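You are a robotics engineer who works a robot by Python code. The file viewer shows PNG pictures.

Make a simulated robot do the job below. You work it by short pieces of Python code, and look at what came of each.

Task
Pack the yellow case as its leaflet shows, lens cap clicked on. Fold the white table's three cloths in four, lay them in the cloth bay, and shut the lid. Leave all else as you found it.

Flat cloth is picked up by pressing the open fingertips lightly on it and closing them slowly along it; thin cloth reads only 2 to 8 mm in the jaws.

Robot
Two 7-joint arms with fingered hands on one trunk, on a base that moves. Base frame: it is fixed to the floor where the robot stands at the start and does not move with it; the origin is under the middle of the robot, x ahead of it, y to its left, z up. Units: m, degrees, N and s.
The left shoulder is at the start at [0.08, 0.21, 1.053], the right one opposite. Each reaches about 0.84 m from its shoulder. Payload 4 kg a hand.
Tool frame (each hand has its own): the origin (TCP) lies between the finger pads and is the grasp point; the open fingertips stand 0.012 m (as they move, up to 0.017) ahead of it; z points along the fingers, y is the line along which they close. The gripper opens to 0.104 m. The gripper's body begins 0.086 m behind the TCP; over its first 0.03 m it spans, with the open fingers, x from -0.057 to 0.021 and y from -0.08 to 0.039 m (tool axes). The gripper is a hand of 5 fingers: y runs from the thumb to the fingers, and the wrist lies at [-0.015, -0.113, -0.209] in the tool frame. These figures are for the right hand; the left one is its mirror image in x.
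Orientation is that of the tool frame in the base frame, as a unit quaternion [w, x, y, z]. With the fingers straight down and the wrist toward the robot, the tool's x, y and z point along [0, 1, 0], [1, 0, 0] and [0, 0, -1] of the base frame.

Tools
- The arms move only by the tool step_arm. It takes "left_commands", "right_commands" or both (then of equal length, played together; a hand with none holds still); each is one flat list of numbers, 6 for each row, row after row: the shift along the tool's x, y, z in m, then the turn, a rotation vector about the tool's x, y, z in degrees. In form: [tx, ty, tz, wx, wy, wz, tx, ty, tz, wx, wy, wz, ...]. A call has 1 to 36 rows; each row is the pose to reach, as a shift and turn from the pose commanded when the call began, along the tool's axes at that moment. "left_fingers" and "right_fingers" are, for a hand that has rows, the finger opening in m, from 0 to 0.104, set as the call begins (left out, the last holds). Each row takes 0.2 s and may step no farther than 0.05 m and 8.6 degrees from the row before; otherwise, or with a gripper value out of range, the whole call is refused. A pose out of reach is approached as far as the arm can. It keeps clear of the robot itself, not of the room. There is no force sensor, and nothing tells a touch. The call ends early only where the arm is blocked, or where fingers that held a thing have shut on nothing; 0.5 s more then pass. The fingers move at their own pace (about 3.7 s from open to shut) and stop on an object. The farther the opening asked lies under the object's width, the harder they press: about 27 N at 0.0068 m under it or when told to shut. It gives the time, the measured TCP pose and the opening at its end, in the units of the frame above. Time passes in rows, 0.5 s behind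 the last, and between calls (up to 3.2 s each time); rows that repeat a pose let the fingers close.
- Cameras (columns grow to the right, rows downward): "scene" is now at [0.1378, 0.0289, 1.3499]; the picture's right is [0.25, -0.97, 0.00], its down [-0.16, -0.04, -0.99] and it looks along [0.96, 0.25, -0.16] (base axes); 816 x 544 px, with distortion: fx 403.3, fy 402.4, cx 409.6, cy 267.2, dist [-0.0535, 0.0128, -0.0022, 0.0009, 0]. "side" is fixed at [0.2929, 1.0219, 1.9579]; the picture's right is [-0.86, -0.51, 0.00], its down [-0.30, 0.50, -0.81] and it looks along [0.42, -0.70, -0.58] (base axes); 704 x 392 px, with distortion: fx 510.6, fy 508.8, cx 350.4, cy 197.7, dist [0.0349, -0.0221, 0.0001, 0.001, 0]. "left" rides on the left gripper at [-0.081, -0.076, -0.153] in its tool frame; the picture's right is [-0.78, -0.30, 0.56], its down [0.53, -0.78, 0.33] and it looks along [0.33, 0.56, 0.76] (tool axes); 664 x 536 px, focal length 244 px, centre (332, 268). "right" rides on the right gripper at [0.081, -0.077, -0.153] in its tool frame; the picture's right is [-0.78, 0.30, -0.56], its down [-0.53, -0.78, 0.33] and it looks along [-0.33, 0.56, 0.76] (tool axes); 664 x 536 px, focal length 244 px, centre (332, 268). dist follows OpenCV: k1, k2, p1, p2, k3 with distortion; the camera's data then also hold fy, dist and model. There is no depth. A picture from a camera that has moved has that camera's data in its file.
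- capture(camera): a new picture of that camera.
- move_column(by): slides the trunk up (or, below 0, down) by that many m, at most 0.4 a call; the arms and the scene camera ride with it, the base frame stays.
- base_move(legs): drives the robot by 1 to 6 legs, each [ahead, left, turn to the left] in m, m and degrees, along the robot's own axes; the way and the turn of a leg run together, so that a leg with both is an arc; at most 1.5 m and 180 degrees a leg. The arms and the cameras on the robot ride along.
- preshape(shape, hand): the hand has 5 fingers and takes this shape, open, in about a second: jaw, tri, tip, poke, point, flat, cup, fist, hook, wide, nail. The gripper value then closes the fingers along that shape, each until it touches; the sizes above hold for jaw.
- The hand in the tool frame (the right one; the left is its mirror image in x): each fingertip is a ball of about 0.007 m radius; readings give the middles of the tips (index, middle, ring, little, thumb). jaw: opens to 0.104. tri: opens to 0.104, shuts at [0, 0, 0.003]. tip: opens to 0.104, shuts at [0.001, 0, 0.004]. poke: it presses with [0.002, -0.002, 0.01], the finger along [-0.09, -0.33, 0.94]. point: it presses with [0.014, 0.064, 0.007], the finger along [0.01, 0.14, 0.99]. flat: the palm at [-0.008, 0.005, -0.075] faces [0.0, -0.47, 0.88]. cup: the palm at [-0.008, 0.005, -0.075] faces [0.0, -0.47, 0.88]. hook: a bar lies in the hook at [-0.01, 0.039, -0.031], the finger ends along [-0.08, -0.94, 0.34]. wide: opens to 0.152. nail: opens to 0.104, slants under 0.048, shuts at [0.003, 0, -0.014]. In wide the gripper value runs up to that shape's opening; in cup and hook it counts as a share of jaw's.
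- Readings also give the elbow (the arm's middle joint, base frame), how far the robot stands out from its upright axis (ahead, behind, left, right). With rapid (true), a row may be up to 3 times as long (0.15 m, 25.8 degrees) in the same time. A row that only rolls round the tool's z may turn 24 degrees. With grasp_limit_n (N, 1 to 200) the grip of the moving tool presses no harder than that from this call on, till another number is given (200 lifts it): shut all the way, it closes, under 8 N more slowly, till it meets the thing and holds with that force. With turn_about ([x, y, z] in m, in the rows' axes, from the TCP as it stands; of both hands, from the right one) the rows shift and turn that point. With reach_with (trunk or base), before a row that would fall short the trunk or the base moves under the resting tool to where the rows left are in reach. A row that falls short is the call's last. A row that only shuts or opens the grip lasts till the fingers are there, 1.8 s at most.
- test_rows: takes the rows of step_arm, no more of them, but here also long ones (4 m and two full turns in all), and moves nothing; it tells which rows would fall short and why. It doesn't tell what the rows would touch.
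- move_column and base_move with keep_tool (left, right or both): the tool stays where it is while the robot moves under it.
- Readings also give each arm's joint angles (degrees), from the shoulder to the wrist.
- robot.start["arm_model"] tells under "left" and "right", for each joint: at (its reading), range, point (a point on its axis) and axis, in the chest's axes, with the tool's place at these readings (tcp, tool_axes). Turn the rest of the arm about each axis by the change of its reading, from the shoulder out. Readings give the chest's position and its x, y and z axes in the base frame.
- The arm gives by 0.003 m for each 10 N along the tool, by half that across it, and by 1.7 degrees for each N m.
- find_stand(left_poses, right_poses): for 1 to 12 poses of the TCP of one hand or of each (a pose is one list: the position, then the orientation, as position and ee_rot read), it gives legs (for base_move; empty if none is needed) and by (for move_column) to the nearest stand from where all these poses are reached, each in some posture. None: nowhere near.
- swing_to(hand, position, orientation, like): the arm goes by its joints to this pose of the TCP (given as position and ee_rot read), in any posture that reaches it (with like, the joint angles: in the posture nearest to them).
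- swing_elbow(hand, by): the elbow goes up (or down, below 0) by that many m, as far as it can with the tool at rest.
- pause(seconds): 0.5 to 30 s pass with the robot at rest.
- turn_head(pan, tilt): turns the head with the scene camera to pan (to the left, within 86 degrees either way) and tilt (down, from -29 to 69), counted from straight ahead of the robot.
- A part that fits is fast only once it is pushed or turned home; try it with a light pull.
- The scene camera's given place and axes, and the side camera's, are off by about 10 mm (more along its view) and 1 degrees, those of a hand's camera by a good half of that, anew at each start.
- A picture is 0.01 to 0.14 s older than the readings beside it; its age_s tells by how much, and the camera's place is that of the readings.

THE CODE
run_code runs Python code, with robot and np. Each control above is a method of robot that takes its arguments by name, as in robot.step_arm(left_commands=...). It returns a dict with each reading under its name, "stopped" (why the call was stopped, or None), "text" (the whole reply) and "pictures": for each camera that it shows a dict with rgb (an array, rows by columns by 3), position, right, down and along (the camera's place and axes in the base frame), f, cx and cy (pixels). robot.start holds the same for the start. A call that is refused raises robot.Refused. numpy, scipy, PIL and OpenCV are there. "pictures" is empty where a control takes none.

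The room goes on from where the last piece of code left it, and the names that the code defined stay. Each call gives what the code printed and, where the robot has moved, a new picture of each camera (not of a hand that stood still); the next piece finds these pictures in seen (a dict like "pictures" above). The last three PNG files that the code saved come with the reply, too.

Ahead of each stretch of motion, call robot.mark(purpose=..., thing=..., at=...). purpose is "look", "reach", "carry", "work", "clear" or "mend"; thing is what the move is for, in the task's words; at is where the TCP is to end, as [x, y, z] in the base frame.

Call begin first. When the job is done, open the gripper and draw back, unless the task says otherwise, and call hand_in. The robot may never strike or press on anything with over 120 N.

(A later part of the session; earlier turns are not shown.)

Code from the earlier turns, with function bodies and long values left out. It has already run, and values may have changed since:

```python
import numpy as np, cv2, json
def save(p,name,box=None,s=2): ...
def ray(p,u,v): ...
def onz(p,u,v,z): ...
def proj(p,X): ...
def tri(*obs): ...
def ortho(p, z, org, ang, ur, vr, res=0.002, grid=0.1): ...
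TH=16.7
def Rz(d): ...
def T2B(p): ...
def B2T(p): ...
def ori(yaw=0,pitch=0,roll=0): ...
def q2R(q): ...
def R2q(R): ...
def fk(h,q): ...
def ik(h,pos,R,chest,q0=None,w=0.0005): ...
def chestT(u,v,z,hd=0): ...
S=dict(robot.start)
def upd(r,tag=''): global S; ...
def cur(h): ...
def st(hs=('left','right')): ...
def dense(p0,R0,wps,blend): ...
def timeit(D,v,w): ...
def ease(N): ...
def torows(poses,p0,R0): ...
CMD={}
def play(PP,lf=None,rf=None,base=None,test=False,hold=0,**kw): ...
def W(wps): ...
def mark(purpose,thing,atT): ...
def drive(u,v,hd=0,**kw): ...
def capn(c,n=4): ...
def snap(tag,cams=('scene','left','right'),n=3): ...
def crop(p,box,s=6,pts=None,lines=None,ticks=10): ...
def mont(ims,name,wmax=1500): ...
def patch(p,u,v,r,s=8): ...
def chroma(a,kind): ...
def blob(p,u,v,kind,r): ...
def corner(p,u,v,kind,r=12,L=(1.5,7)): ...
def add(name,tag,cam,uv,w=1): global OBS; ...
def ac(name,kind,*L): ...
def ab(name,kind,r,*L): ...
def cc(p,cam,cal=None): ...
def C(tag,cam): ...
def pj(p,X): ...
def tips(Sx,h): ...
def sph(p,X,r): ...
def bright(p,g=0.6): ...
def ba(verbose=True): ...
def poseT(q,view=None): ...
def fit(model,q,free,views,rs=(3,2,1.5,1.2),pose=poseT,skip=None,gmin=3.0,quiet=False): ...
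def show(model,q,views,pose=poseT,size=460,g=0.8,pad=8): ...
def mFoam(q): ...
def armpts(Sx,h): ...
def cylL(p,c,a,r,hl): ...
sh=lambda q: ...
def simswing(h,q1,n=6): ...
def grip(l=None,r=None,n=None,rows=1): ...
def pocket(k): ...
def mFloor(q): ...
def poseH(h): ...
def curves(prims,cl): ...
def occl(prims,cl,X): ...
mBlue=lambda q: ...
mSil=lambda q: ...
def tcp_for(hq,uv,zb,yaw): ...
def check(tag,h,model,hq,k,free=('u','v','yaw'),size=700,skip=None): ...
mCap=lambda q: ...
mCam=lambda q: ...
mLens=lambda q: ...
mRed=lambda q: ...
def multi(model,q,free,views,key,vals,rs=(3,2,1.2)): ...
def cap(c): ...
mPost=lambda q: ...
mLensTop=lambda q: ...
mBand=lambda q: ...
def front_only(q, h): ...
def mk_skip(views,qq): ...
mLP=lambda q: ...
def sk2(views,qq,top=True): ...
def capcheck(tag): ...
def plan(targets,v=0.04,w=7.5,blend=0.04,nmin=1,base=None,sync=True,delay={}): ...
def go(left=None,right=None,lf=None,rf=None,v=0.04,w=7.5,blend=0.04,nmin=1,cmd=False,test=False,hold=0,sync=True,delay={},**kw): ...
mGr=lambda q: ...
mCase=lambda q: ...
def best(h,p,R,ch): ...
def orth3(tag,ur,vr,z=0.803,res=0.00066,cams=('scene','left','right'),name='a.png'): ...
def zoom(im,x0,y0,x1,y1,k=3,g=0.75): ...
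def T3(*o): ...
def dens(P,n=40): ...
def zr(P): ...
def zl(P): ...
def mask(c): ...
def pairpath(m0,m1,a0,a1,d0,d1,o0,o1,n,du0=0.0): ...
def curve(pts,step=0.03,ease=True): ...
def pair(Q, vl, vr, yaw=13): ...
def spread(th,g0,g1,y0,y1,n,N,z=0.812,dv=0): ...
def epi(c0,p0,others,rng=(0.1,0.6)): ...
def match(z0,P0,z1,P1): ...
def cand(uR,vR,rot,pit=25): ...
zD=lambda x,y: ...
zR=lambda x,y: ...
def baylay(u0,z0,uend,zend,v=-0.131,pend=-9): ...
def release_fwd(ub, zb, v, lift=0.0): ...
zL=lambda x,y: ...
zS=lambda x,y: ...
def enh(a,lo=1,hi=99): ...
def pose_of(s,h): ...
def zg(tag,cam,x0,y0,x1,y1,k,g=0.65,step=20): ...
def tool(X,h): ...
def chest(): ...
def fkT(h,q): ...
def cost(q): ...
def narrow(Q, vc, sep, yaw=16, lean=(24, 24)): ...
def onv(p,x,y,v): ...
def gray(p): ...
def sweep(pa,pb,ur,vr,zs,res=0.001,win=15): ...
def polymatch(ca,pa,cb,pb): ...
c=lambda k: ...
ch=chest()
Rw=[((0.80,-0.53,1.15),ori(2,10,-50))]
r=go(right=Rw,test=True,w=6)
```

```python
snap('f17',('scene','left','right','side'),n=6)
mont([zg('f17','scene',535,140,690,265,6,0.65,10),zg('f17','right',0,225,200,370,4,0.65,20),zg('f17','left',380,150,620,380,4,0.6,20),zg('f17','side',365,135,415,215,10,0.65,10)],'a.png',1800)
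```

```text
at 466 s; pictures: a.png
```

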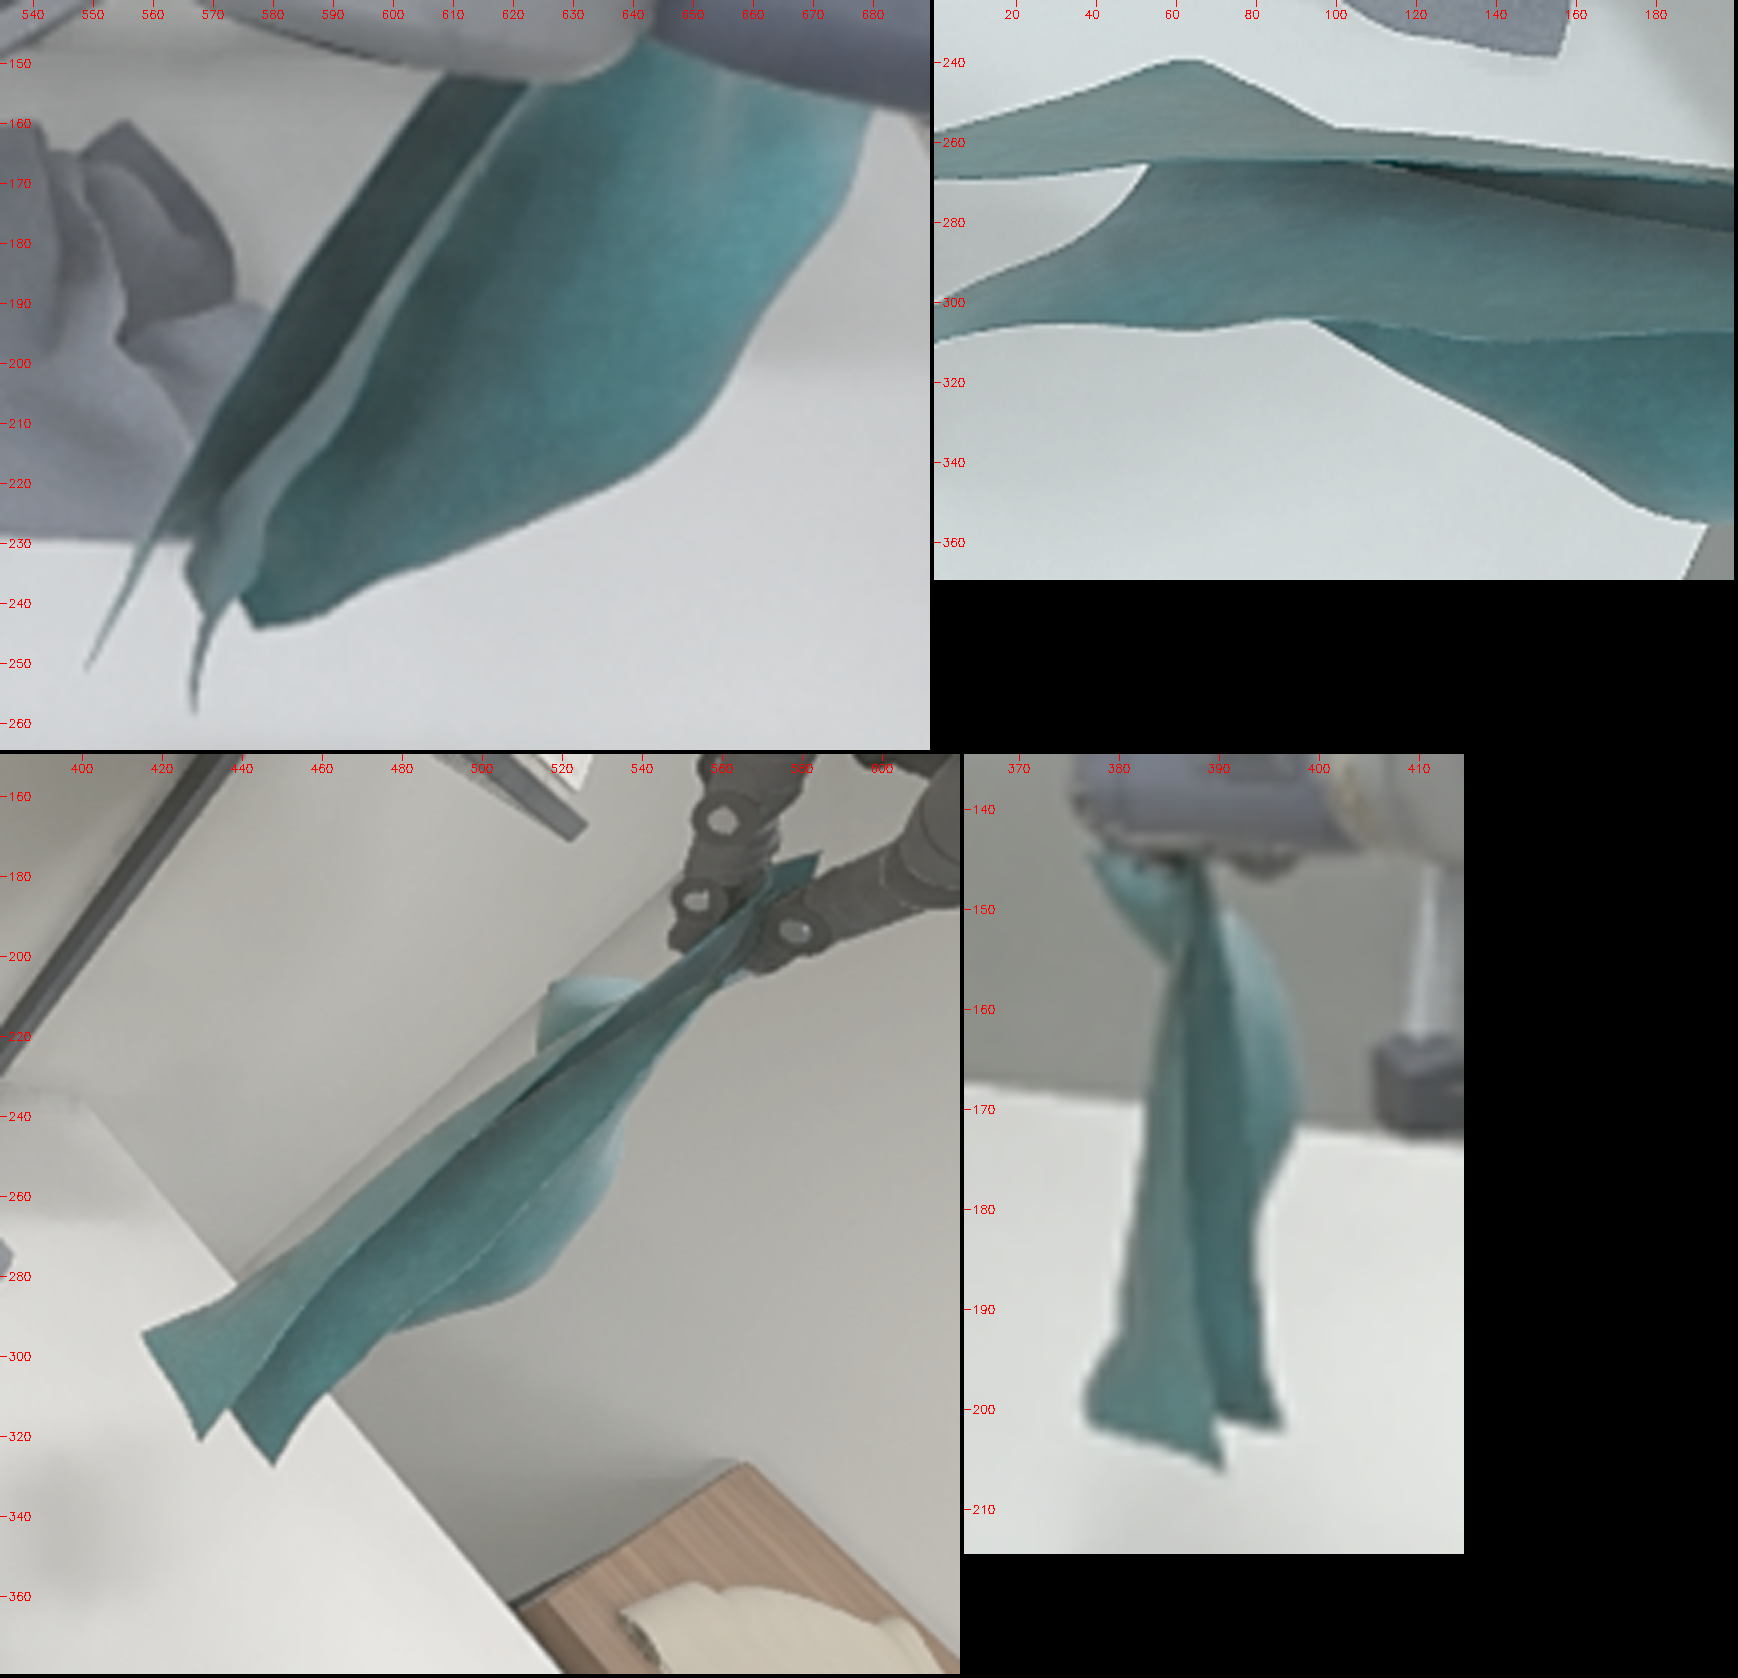

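```python
c=lambda k:C('f17',k)
XA,e=tri((c('scene'),549,251),(c('left'),429.5,321),(c('side'),390.5,206)); print('A',B2T(XA),e)
XB,e=tri((c('scene'),567,258),(c('left'),447.5,327),(c('side'),396.5,202)); print('B',B2T(XB),e)
print('P2',T3((c('left'),415,294.5),(c('right'),63,239.5)))
print('long A'); polymatch(c('left'),[(440,308),(452,293),(465,280)],c('right'),[(0,269),(50,265.5),(100,264),(200,269)])
print('long B'); polymatch(c('left'),[(455,316),(465,305),(480,290)],c('right'),[(0,310),(20,306),(65,307),(90,304),(140,310),(200,307)])
print('short B'); polymatch(c('left'),[(442,319),(437,313)],c('right'),[(0,300),(20,291),(40,282),(52,266)])
print('short A'); polymatch(c('left'),[(425,311),(420,302)],c('right'),[(0,257),(30,248),(63,239.5)])
```

```text
A [ 0.7664 -0.4648  0.9472] [0.0015, 0.0008, 0.0012]
B [ 0.7504 -0.4866  0.9517] [0.0012, 0.001, 0.0008]
P2 (array([ 0.8163, -0.4902,  0.939 ]), [0.0007, 0.0007])
long A
(440, 308) [(array([ 0.773, -0.469,  0.969]), array([ 15., 268.]))]
(452, 293) [(array([ 0.778, -0.471,  0.994]), array([ 62., 265.]))]
(465, 280) [(array([ 0.78 , -0.47 ,  1.018]), array([ 97., 264.]))]
long B
(455, 316) [(array([ 0.757, -0.486,  0.971]), array([ 23., 306.]))]
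(465, 305) [(array([ 0.761, -0.492,  0.989]), array([ 64., 307.])), (array([ 0.762, -0.493,  0.988]), array([ 65., 307.]))]
(480, 290) [(array([ 0.765, -0.493,  1.016]), array([107., 306.]))]
short B
(442, 319) [(array([ 0.764, -0.488,  0.952]), array([ 11., 295.]))]
(437, 313) [(array([ 0.776, -0.494,  0.948]), array([ 33., 285.])), (array([ 0.776, -0.494,  0.948]), array([ 34., 285.]))]
short A
(425, 311) [(array([ 0.783, -0.471,  0.947]), array([  5., 256.])), (array([ 0.783, -0.472,  0.947]), array([  5., 255.]))]
(420, 302) [(array([ 0.8  , -0.481,  0.944]), array([ 39., 246.]))]
at 466 s; pictures: none, as the robot has not moved
```

```python
Rg=ori(52,0,-84); zt=(Rz(-TH)@Rg)[:,2]; G=np.array([0.7825,-0.486,0.967]); pre=G-0.07*zt
Lw=[((0.735,-0.34,0.972),ori(18,0,-84)),(tuple(pre),Rg)]
r=go(left=Lw+[(tuple(G),Rg)],test=True)
if 'every row is in reach' in r['text']:
    mark('mend','teal cloth',tuple(pre))
    go(left=Lw,v=0.03,w=6.5,lf=0.048)
    st()
    snap('f18',('scene','left','right','side'),n=4)
    mont([zg('f18','scene',500,180,660,300,5,0.65,10),zg('f18','right',0,205,200,380,4,0.65,20),zg('f18','left',260,200,500,420,4,0.6,20)],'a.png',1800)
```

```text
12 rows; every row is in reach
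left fingertips at the last pose, as now bent (base frame): [[0.905, -0.214, 0.976], [0.904, -0.213, 0.959], [0.833, -0.226, 0.949], [0.826, -0.224, 0.939], [0.882, -0.27, 0.968]]
t 471.4 base T [ 0.3105 -0.2536] 0.1 chest z 1.203 head [-0.1, 56.0]
left [ 0.7279 -0.4431  0.9746] y [ 0.613  0.79  -0.004] z [ 0.785 -0.61  -0.106] gap 0.0471 tri q [68.5, -27.3, -126.3, 80.0, -102.0, -58.5, 165.9] elb [ 0.328 -0.155  0.931]
right [ 0.7998 -0.5322  1.1494] y [0.984 0.028 0.175] z [ 0.135 -0.761 -0.635] gap 0.0 tri q [43.5, 102.0, -80.2, 115.9, 39.4, -113.6, 41.7] elb [ 0.593 -0.678  1.262]
at 471 s; pictures: scene, left, side, a.png
```

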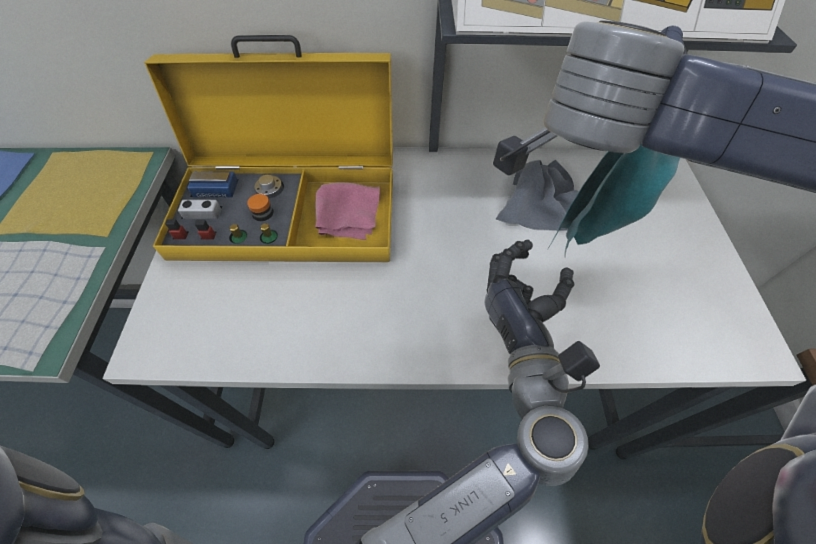

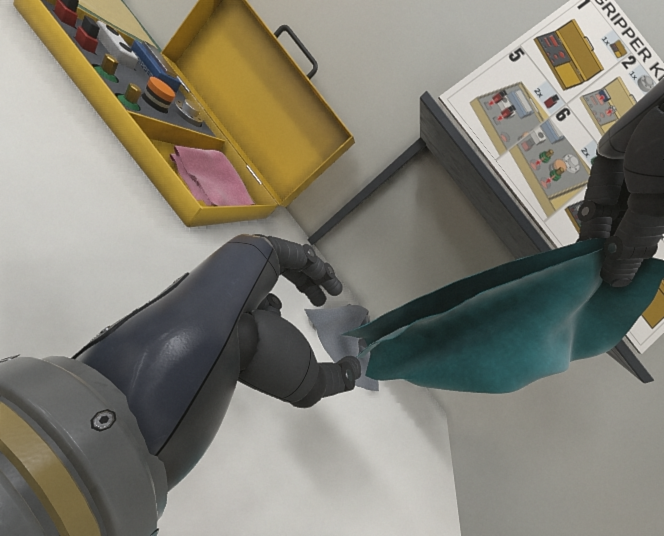

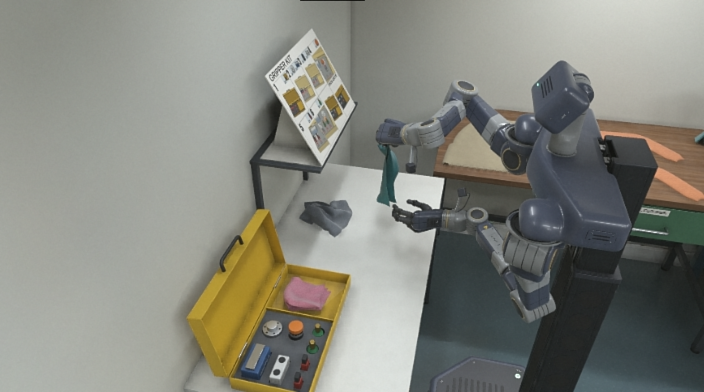

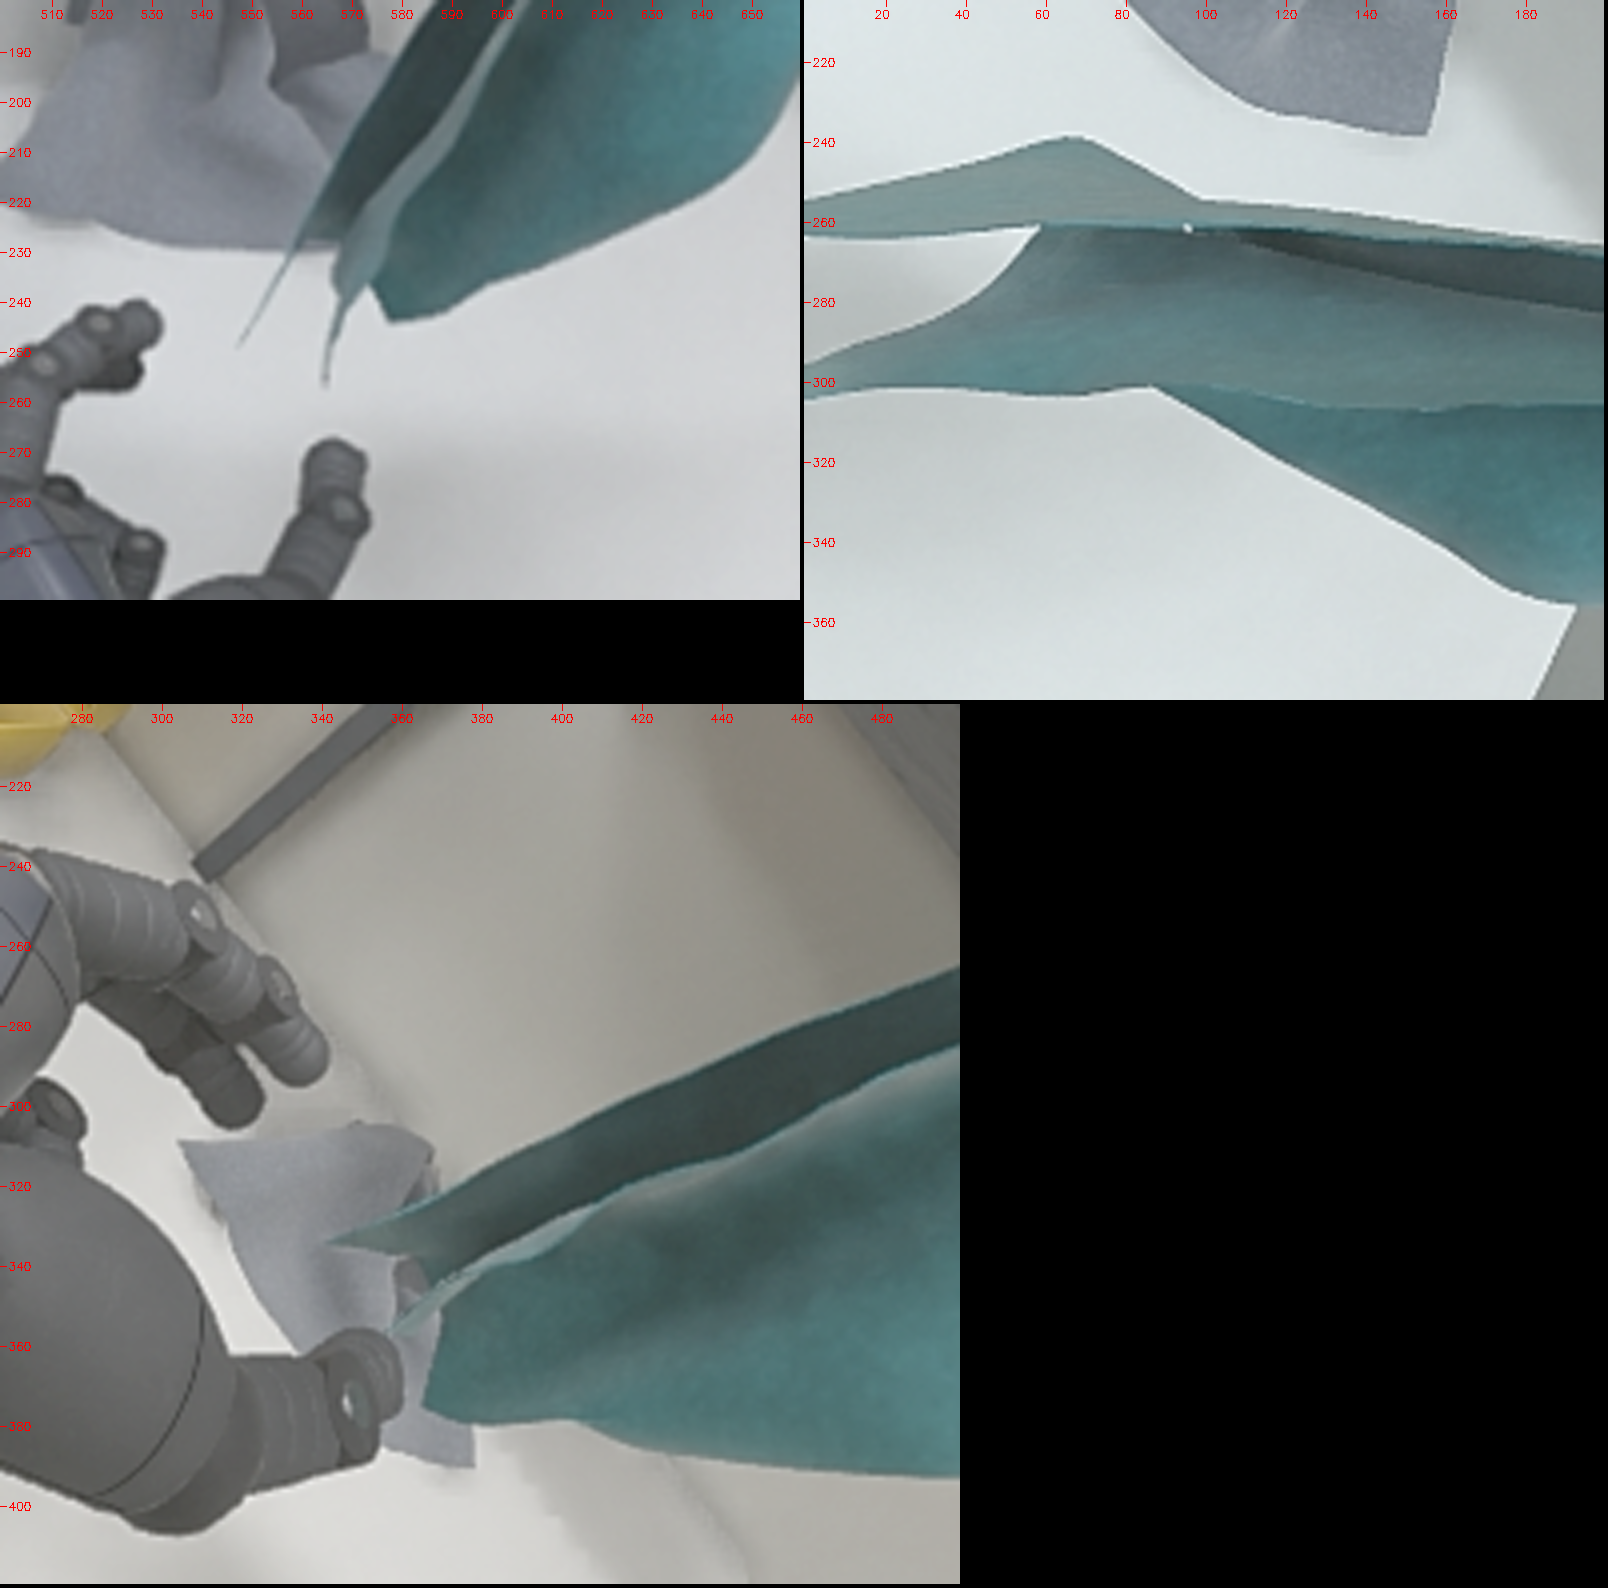

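```python
c=lambda k:C('f18',k)
XA,e=tri((c('scene'),547,249.5),(c('left'),341,334.3)); print('A',B2T(XA),e,tool(XA,'left'))
XB,e=tri((c('scene'),564.5,256.5),(c('left'),356.5,357.5)); print('B',B2T(XB),e,tool(XB,'left'))
G=(B2T(XA)+B2T(XB))/2+np.array([0.0245,-0.0098,0.0178]); print(G,tool(T2B(G),'left'))
def via(h,wps,**k):
    r=robot.test_rows(**{h+'_commands':torows(plan({h:W(wps)},0.04,7)[h],*cur(h))}); print(h,r['text'].split('\n')[0][:230])
via('left',[(tuple(G),Rg),((0.77,-0.37,0.98),ori(20,5,-55)),((0.76,-0.31,1.0),ori(-12,15,-8))])
via('left',[(tuple(G),Rg),((0.75,-0.40,0.975),ori(40,0,-82)),((0.74,-0.34,0.975),ori(15,0,-78)),((0.76,-0.31,1.0),ori(-12,15,-8))])
via('right',[((0.78,-0.53,1.08),ori(6,12,-25)),((0.76,-0.51,1.0),ori(12,15,8))])
```

```text
A [ 0.7639 -0.4615  0.9516] [0.0005, 0.0005] [0.0186 0.0077 0.0419]
B [ 0.7435 -0.4794  0.9626] [0.0006, 0.0006] [ 0.0084 -0.019   0.0357]
[ 0.7782 -0.4802  0.9749] [-0.0069  0.0016  0.0621]
left every row is in reach
left every row is in reach
right every row is in reach
at 471 s; pictures: scene, side
```

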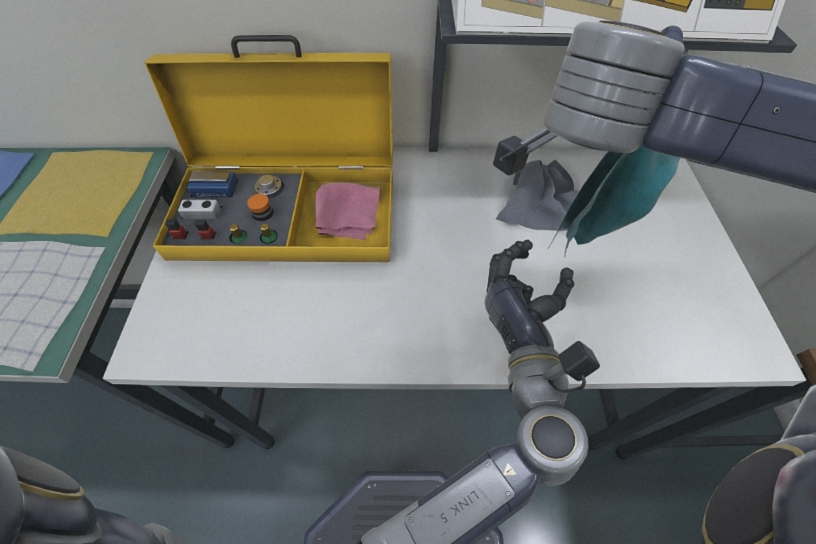

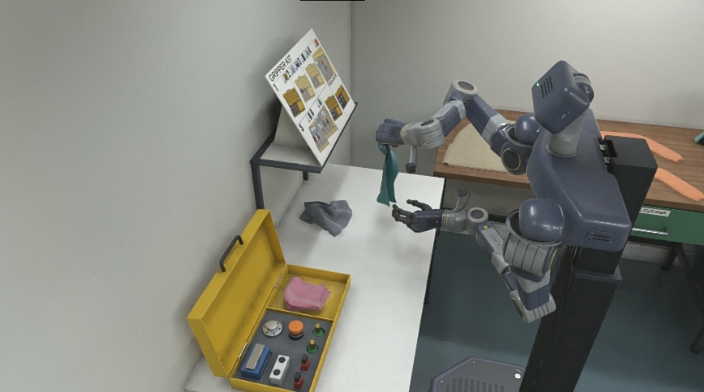

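```python
p,R=cur('left'); Gp=p+R@np.array([-0.005,-0.002,0.062])
mark('mend','teal cloth',tuple(B2T(Gp)))
go(left=[(tuple(B2T(Gp)),R,0.018)])
play({'left':[(Gp,R)]},base={'left':CMD['left']},lf=0.0,hold=8,grasp_limit_n=15)
st(['left']); print([S['left_fingertips'][i] for i in (0,1,4)])
snap('f19',('scene','left','right'))
mont([zg('f19','scene',500,180,660,300,5,0.65,10),zg('f19','right',0,205,200,380,4,0.65,20),zg('f19','left',260,200,500,420,4,0.6,20)],'a.png',1800)
```

```text
left off target by [ 0.0008 -0.0005  0.0012]
t 477.1 base T [ 0.3105 -0.2536] 0.1 chest z 1.203 head [-0.1, 56.0]
left [ 0.7766 -0.4833  0.9742] y [ 0.612  0.791 -0.005] z [ 0.786 -0.609 -0.105] gap 0.0 tri q [82.1, -37.0, -129.9, 66.2, -109.9, -52.7, 170.5] elb [ 0.352 -0.21   0.956]
[[-0.0101, 0.0016, 0.0041], [0.0132, 0.0018, 0.0051], [0.0028, -0.0072, 0.0051]]
at 477 s; pictures: scene, left, side, a.png
```

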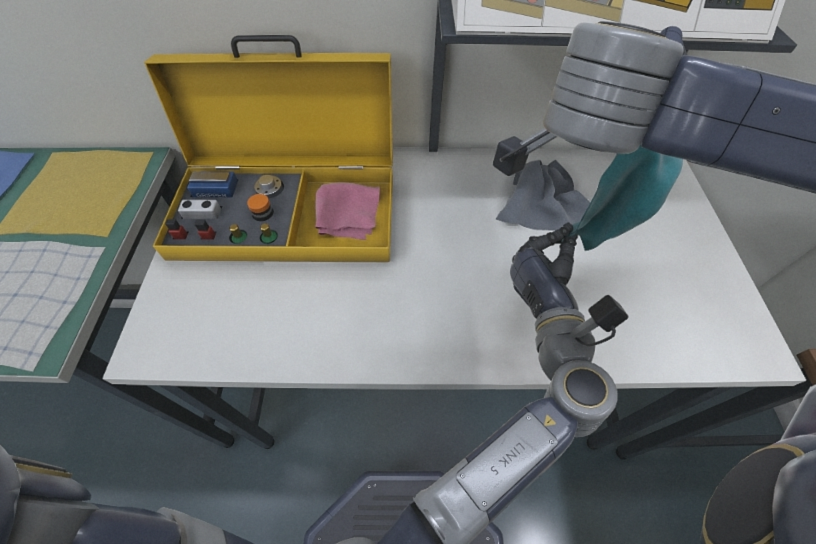

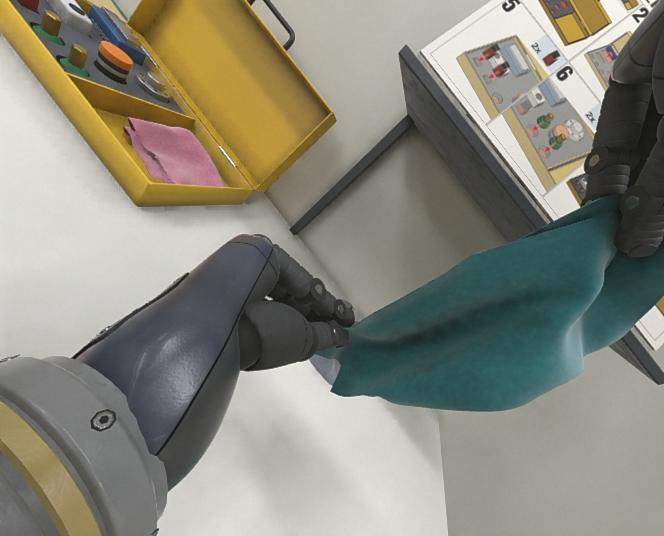

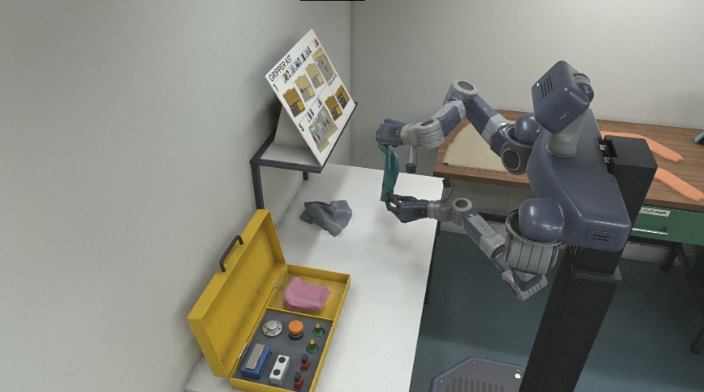

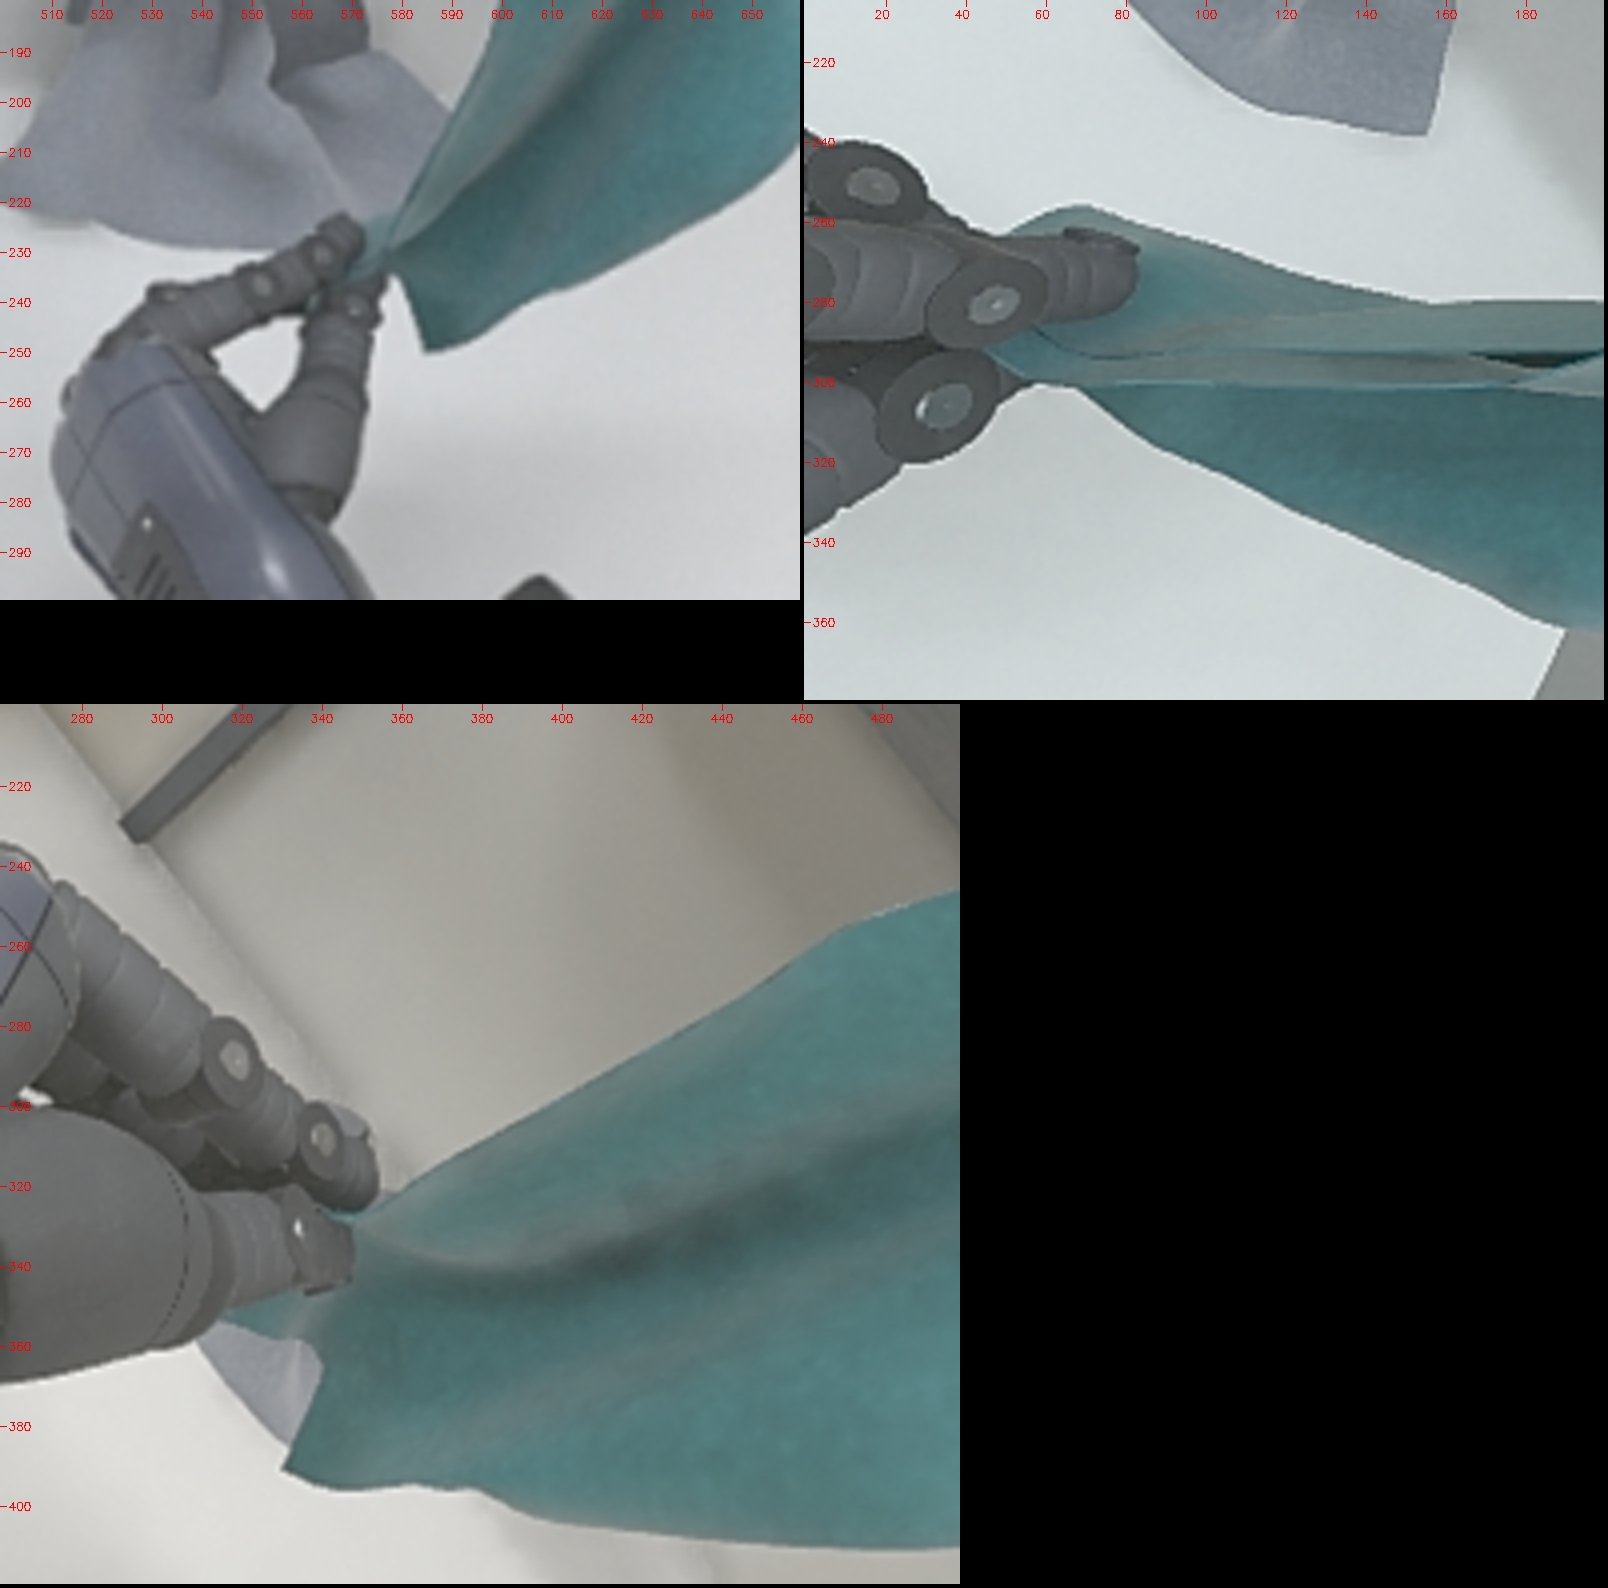

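```python
Lw=[((0.765,-0.40,0.975),ori(32,2,-72)),((0.79,-0.335,0.975),ori(6,12,-38)),((0.85,-0.31,0.965),ori(-10,20,-6))]
Rw=[((0.80,-0.525,1.105),ori(4,12,-36)),((0.815,-0.51,1.035),ori(8,16,-14)),((0.85,-0.50,0.965),ori(10,20,6))]
PP=plan({'left':W(Lw),'right':W(Rw)},0.03,6.5,0.04)
# keep the grips' distance between 0.175 and 0.19
for i,(a,b) in enumerate(zip(PP['left'],PP['right'])):
    d=b[0]-a[0]; n=np.linalg.norm(d); PP['right'][i]=(a[0]+d/n*np.clip(n,0.18,0.19),b[1])
print([round(float(np.linalg.norm(a[0]-b[0])),3) for a,b in zip(PP['left'],PP['right'])])
r=play(PP,test=True)
if 'every row is in reach' in r['text']:
    mark('work','teal cloth',(0.85,-0.405,0.965))
    play(PP); st()
```

```text
[0.181, 0.18, 0.18, 0.18, 0.18, 0.18, 0.18, 0.18, 0.18, 0.181, 0.182, 0.183, 0.185, 0.186, 0.187, 0.189, 0.19]
17 rows; every row is in reach
left fingertips at the last pose, as now bent (base frame): [[0.907, -0.062, 0.963], [0.905, -0.039, 0.961], [0.874, -0.023, 1.022], [0.87, -0.012, 1.025], [0.898, -0.051, 0.958]]
right fingertips at the last pose, as now bent (base frame): [[0.956, -0.223, 0.964], [0.966, -0.235, 0.961], [0.948, -0.273, 1.022], [0.952, -0.286, 1.025], [0.953, -0.236, 0.96]]
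left off target by [-0.0004 -0.002   0.0004]
right off target by [-0.001   0.0033  0.0011]
t 481.0 base T [ 0.3105 -0.2536] 0.1 chest z 1.2032 head [-0.1, 56.0]
left [ 0.8496 -0.312   0.9654] y [ 0.925 -0.167  0.342] z [ 0.315 -0.166 -0.934] gap 0.0 tri q [99.5, -47.2, -113.0, 98.5, -30.7, -57.4, -11.1] elb [ 0.408 -0.257  0.994]
right [ 0.849  -0.4967  0.9661] y [0.925 0.163 0.344] z [ 0.317  0.168 -0.933] gap 0.0 tri q [77.2, 64.0, -90.3, 109.3, 46.9, -42.9, 28.7] elb [ 0.433 -0.73   1.072]
at 481 s; pictures: scene, right, left, side
```

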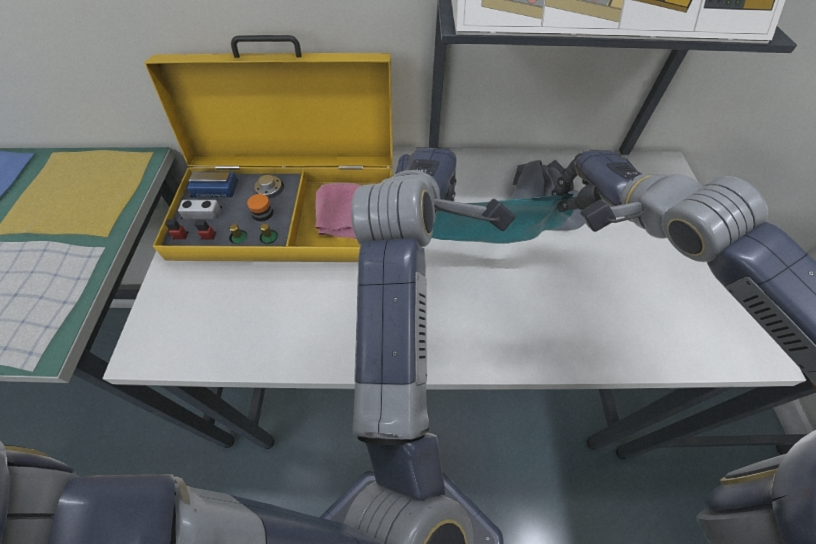

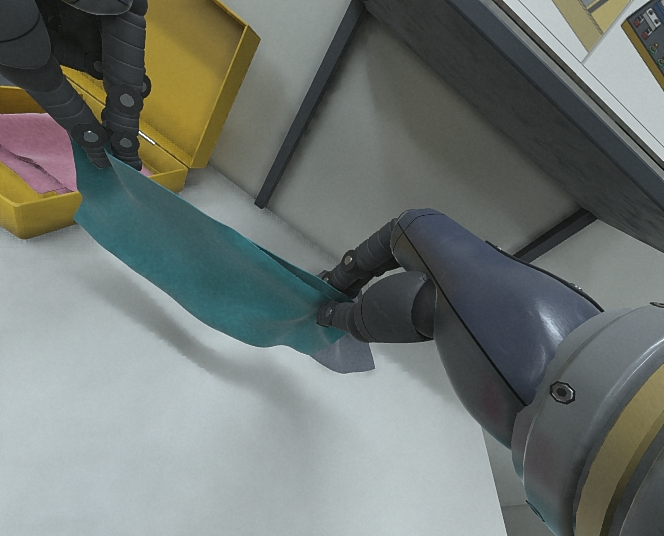

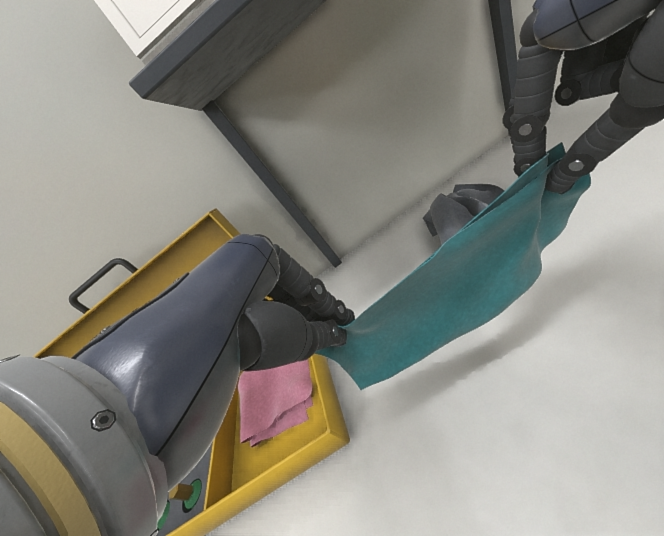

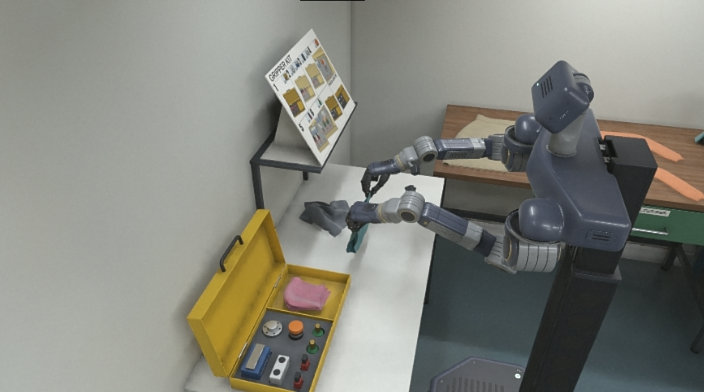

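```python
snap('f20',('scene','left','right','side'),n=5)
mont([zg('f20','left',300,125,610,400,3,0.6,20),zg('f20','right',60,125,390,385,3,0.6,20),zg('f20','scene',420,170,610,260,5,0.65,20),zg('f20','side',335,170,400,260,7,0.65,10)],'a.png',1950)
```

```text
at 481 s; pictures: a.png
```

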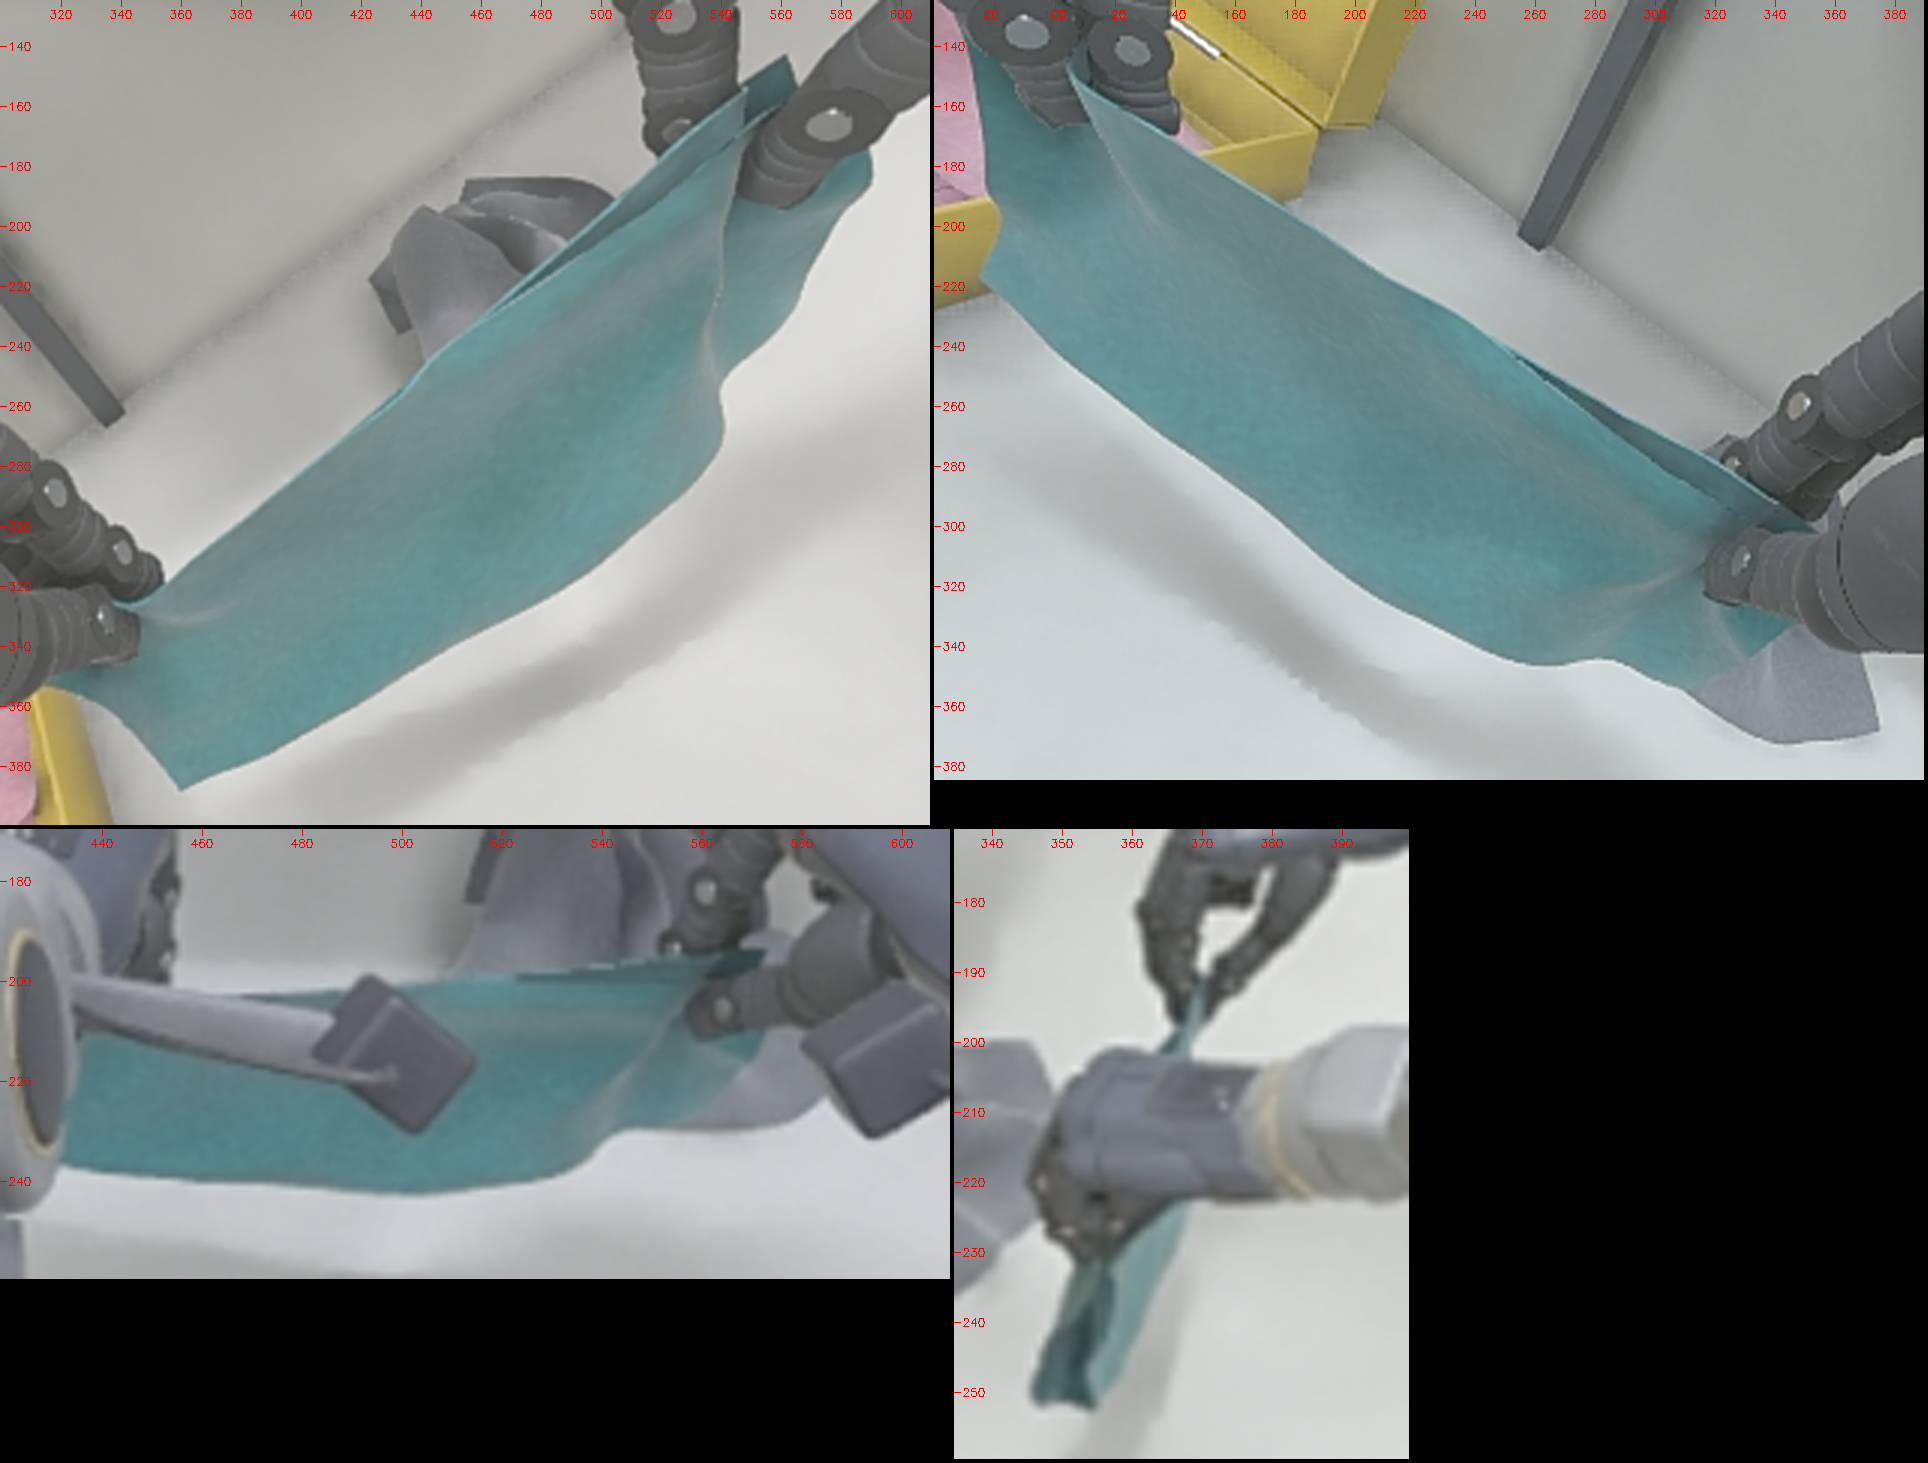

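```python
Q=curve([(0.85,0.965,20),(0.848,0.915,22),(0.825,0.872,29),(0.79,0.842,36),(0.755,0.829,40),(0.735,0.827,40)],0.018)
PP=narrow(Q,-0.405,0.189,yaw=8,lean=(4,4))
r=play(PP,test=True)
if 'every row is in reach' in r['text']:
    mark('work','teal cloth',(0.735,-0.405,0.827))
    play(PP); st()
    snap('f21',('scene','left','right','side'))
    orth3('f21',(0.66,0.96),(-0.58,-0.23),z=0.805)
```

```text
13 rows; every row is in reach
left fingertips at the last pose, as now bent (base frame): [[0.799, -0.093, 0.825], [0.796, -0.07, 0.824], [0.746, -0.06, 0.872], [0.74, -0.05, 0.874], [0.791, -0.081, 0.819]]
right fingertips at the last pose, as now bent (base frame): [[0.85, -0.258, 0.827], [0.858, -0.271, 0.826], [0.82, -0.315, 0.872], [0.822, -0.327, 0.875], [0.846, -0.27, 0.82]]
right off target by [-0.0015  0.0016 -0.0007]
t 485.2 base T [ 0.3105 -0.2536] 0.1 chest z 1.2032 head [-0.1, 56.0]
left [ 0.7342 -0.3102  0.8258] y [ 0.758 -0.11   0.642] z [ 0.625 -0.156 -0.765] gap 0.0 tri q [29.3, -25.0, -61.4, 94.0, -96.9, -21.5, 81.8] elb [ 0.263 -0.095  0.935]
right [ 0.7335 -0.4979  0.8263] y [0.763 0.107 0.637] z [ 0.619  0.162 -0.769] gap 0.0 tri q [104.9, 59.3, -145.8, 105.8, -91.6, -29.3, 139.7] elb [ 0.314 -0.718  1.064]
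at 485 s; pictures: scene, right, left, side, a.png
```

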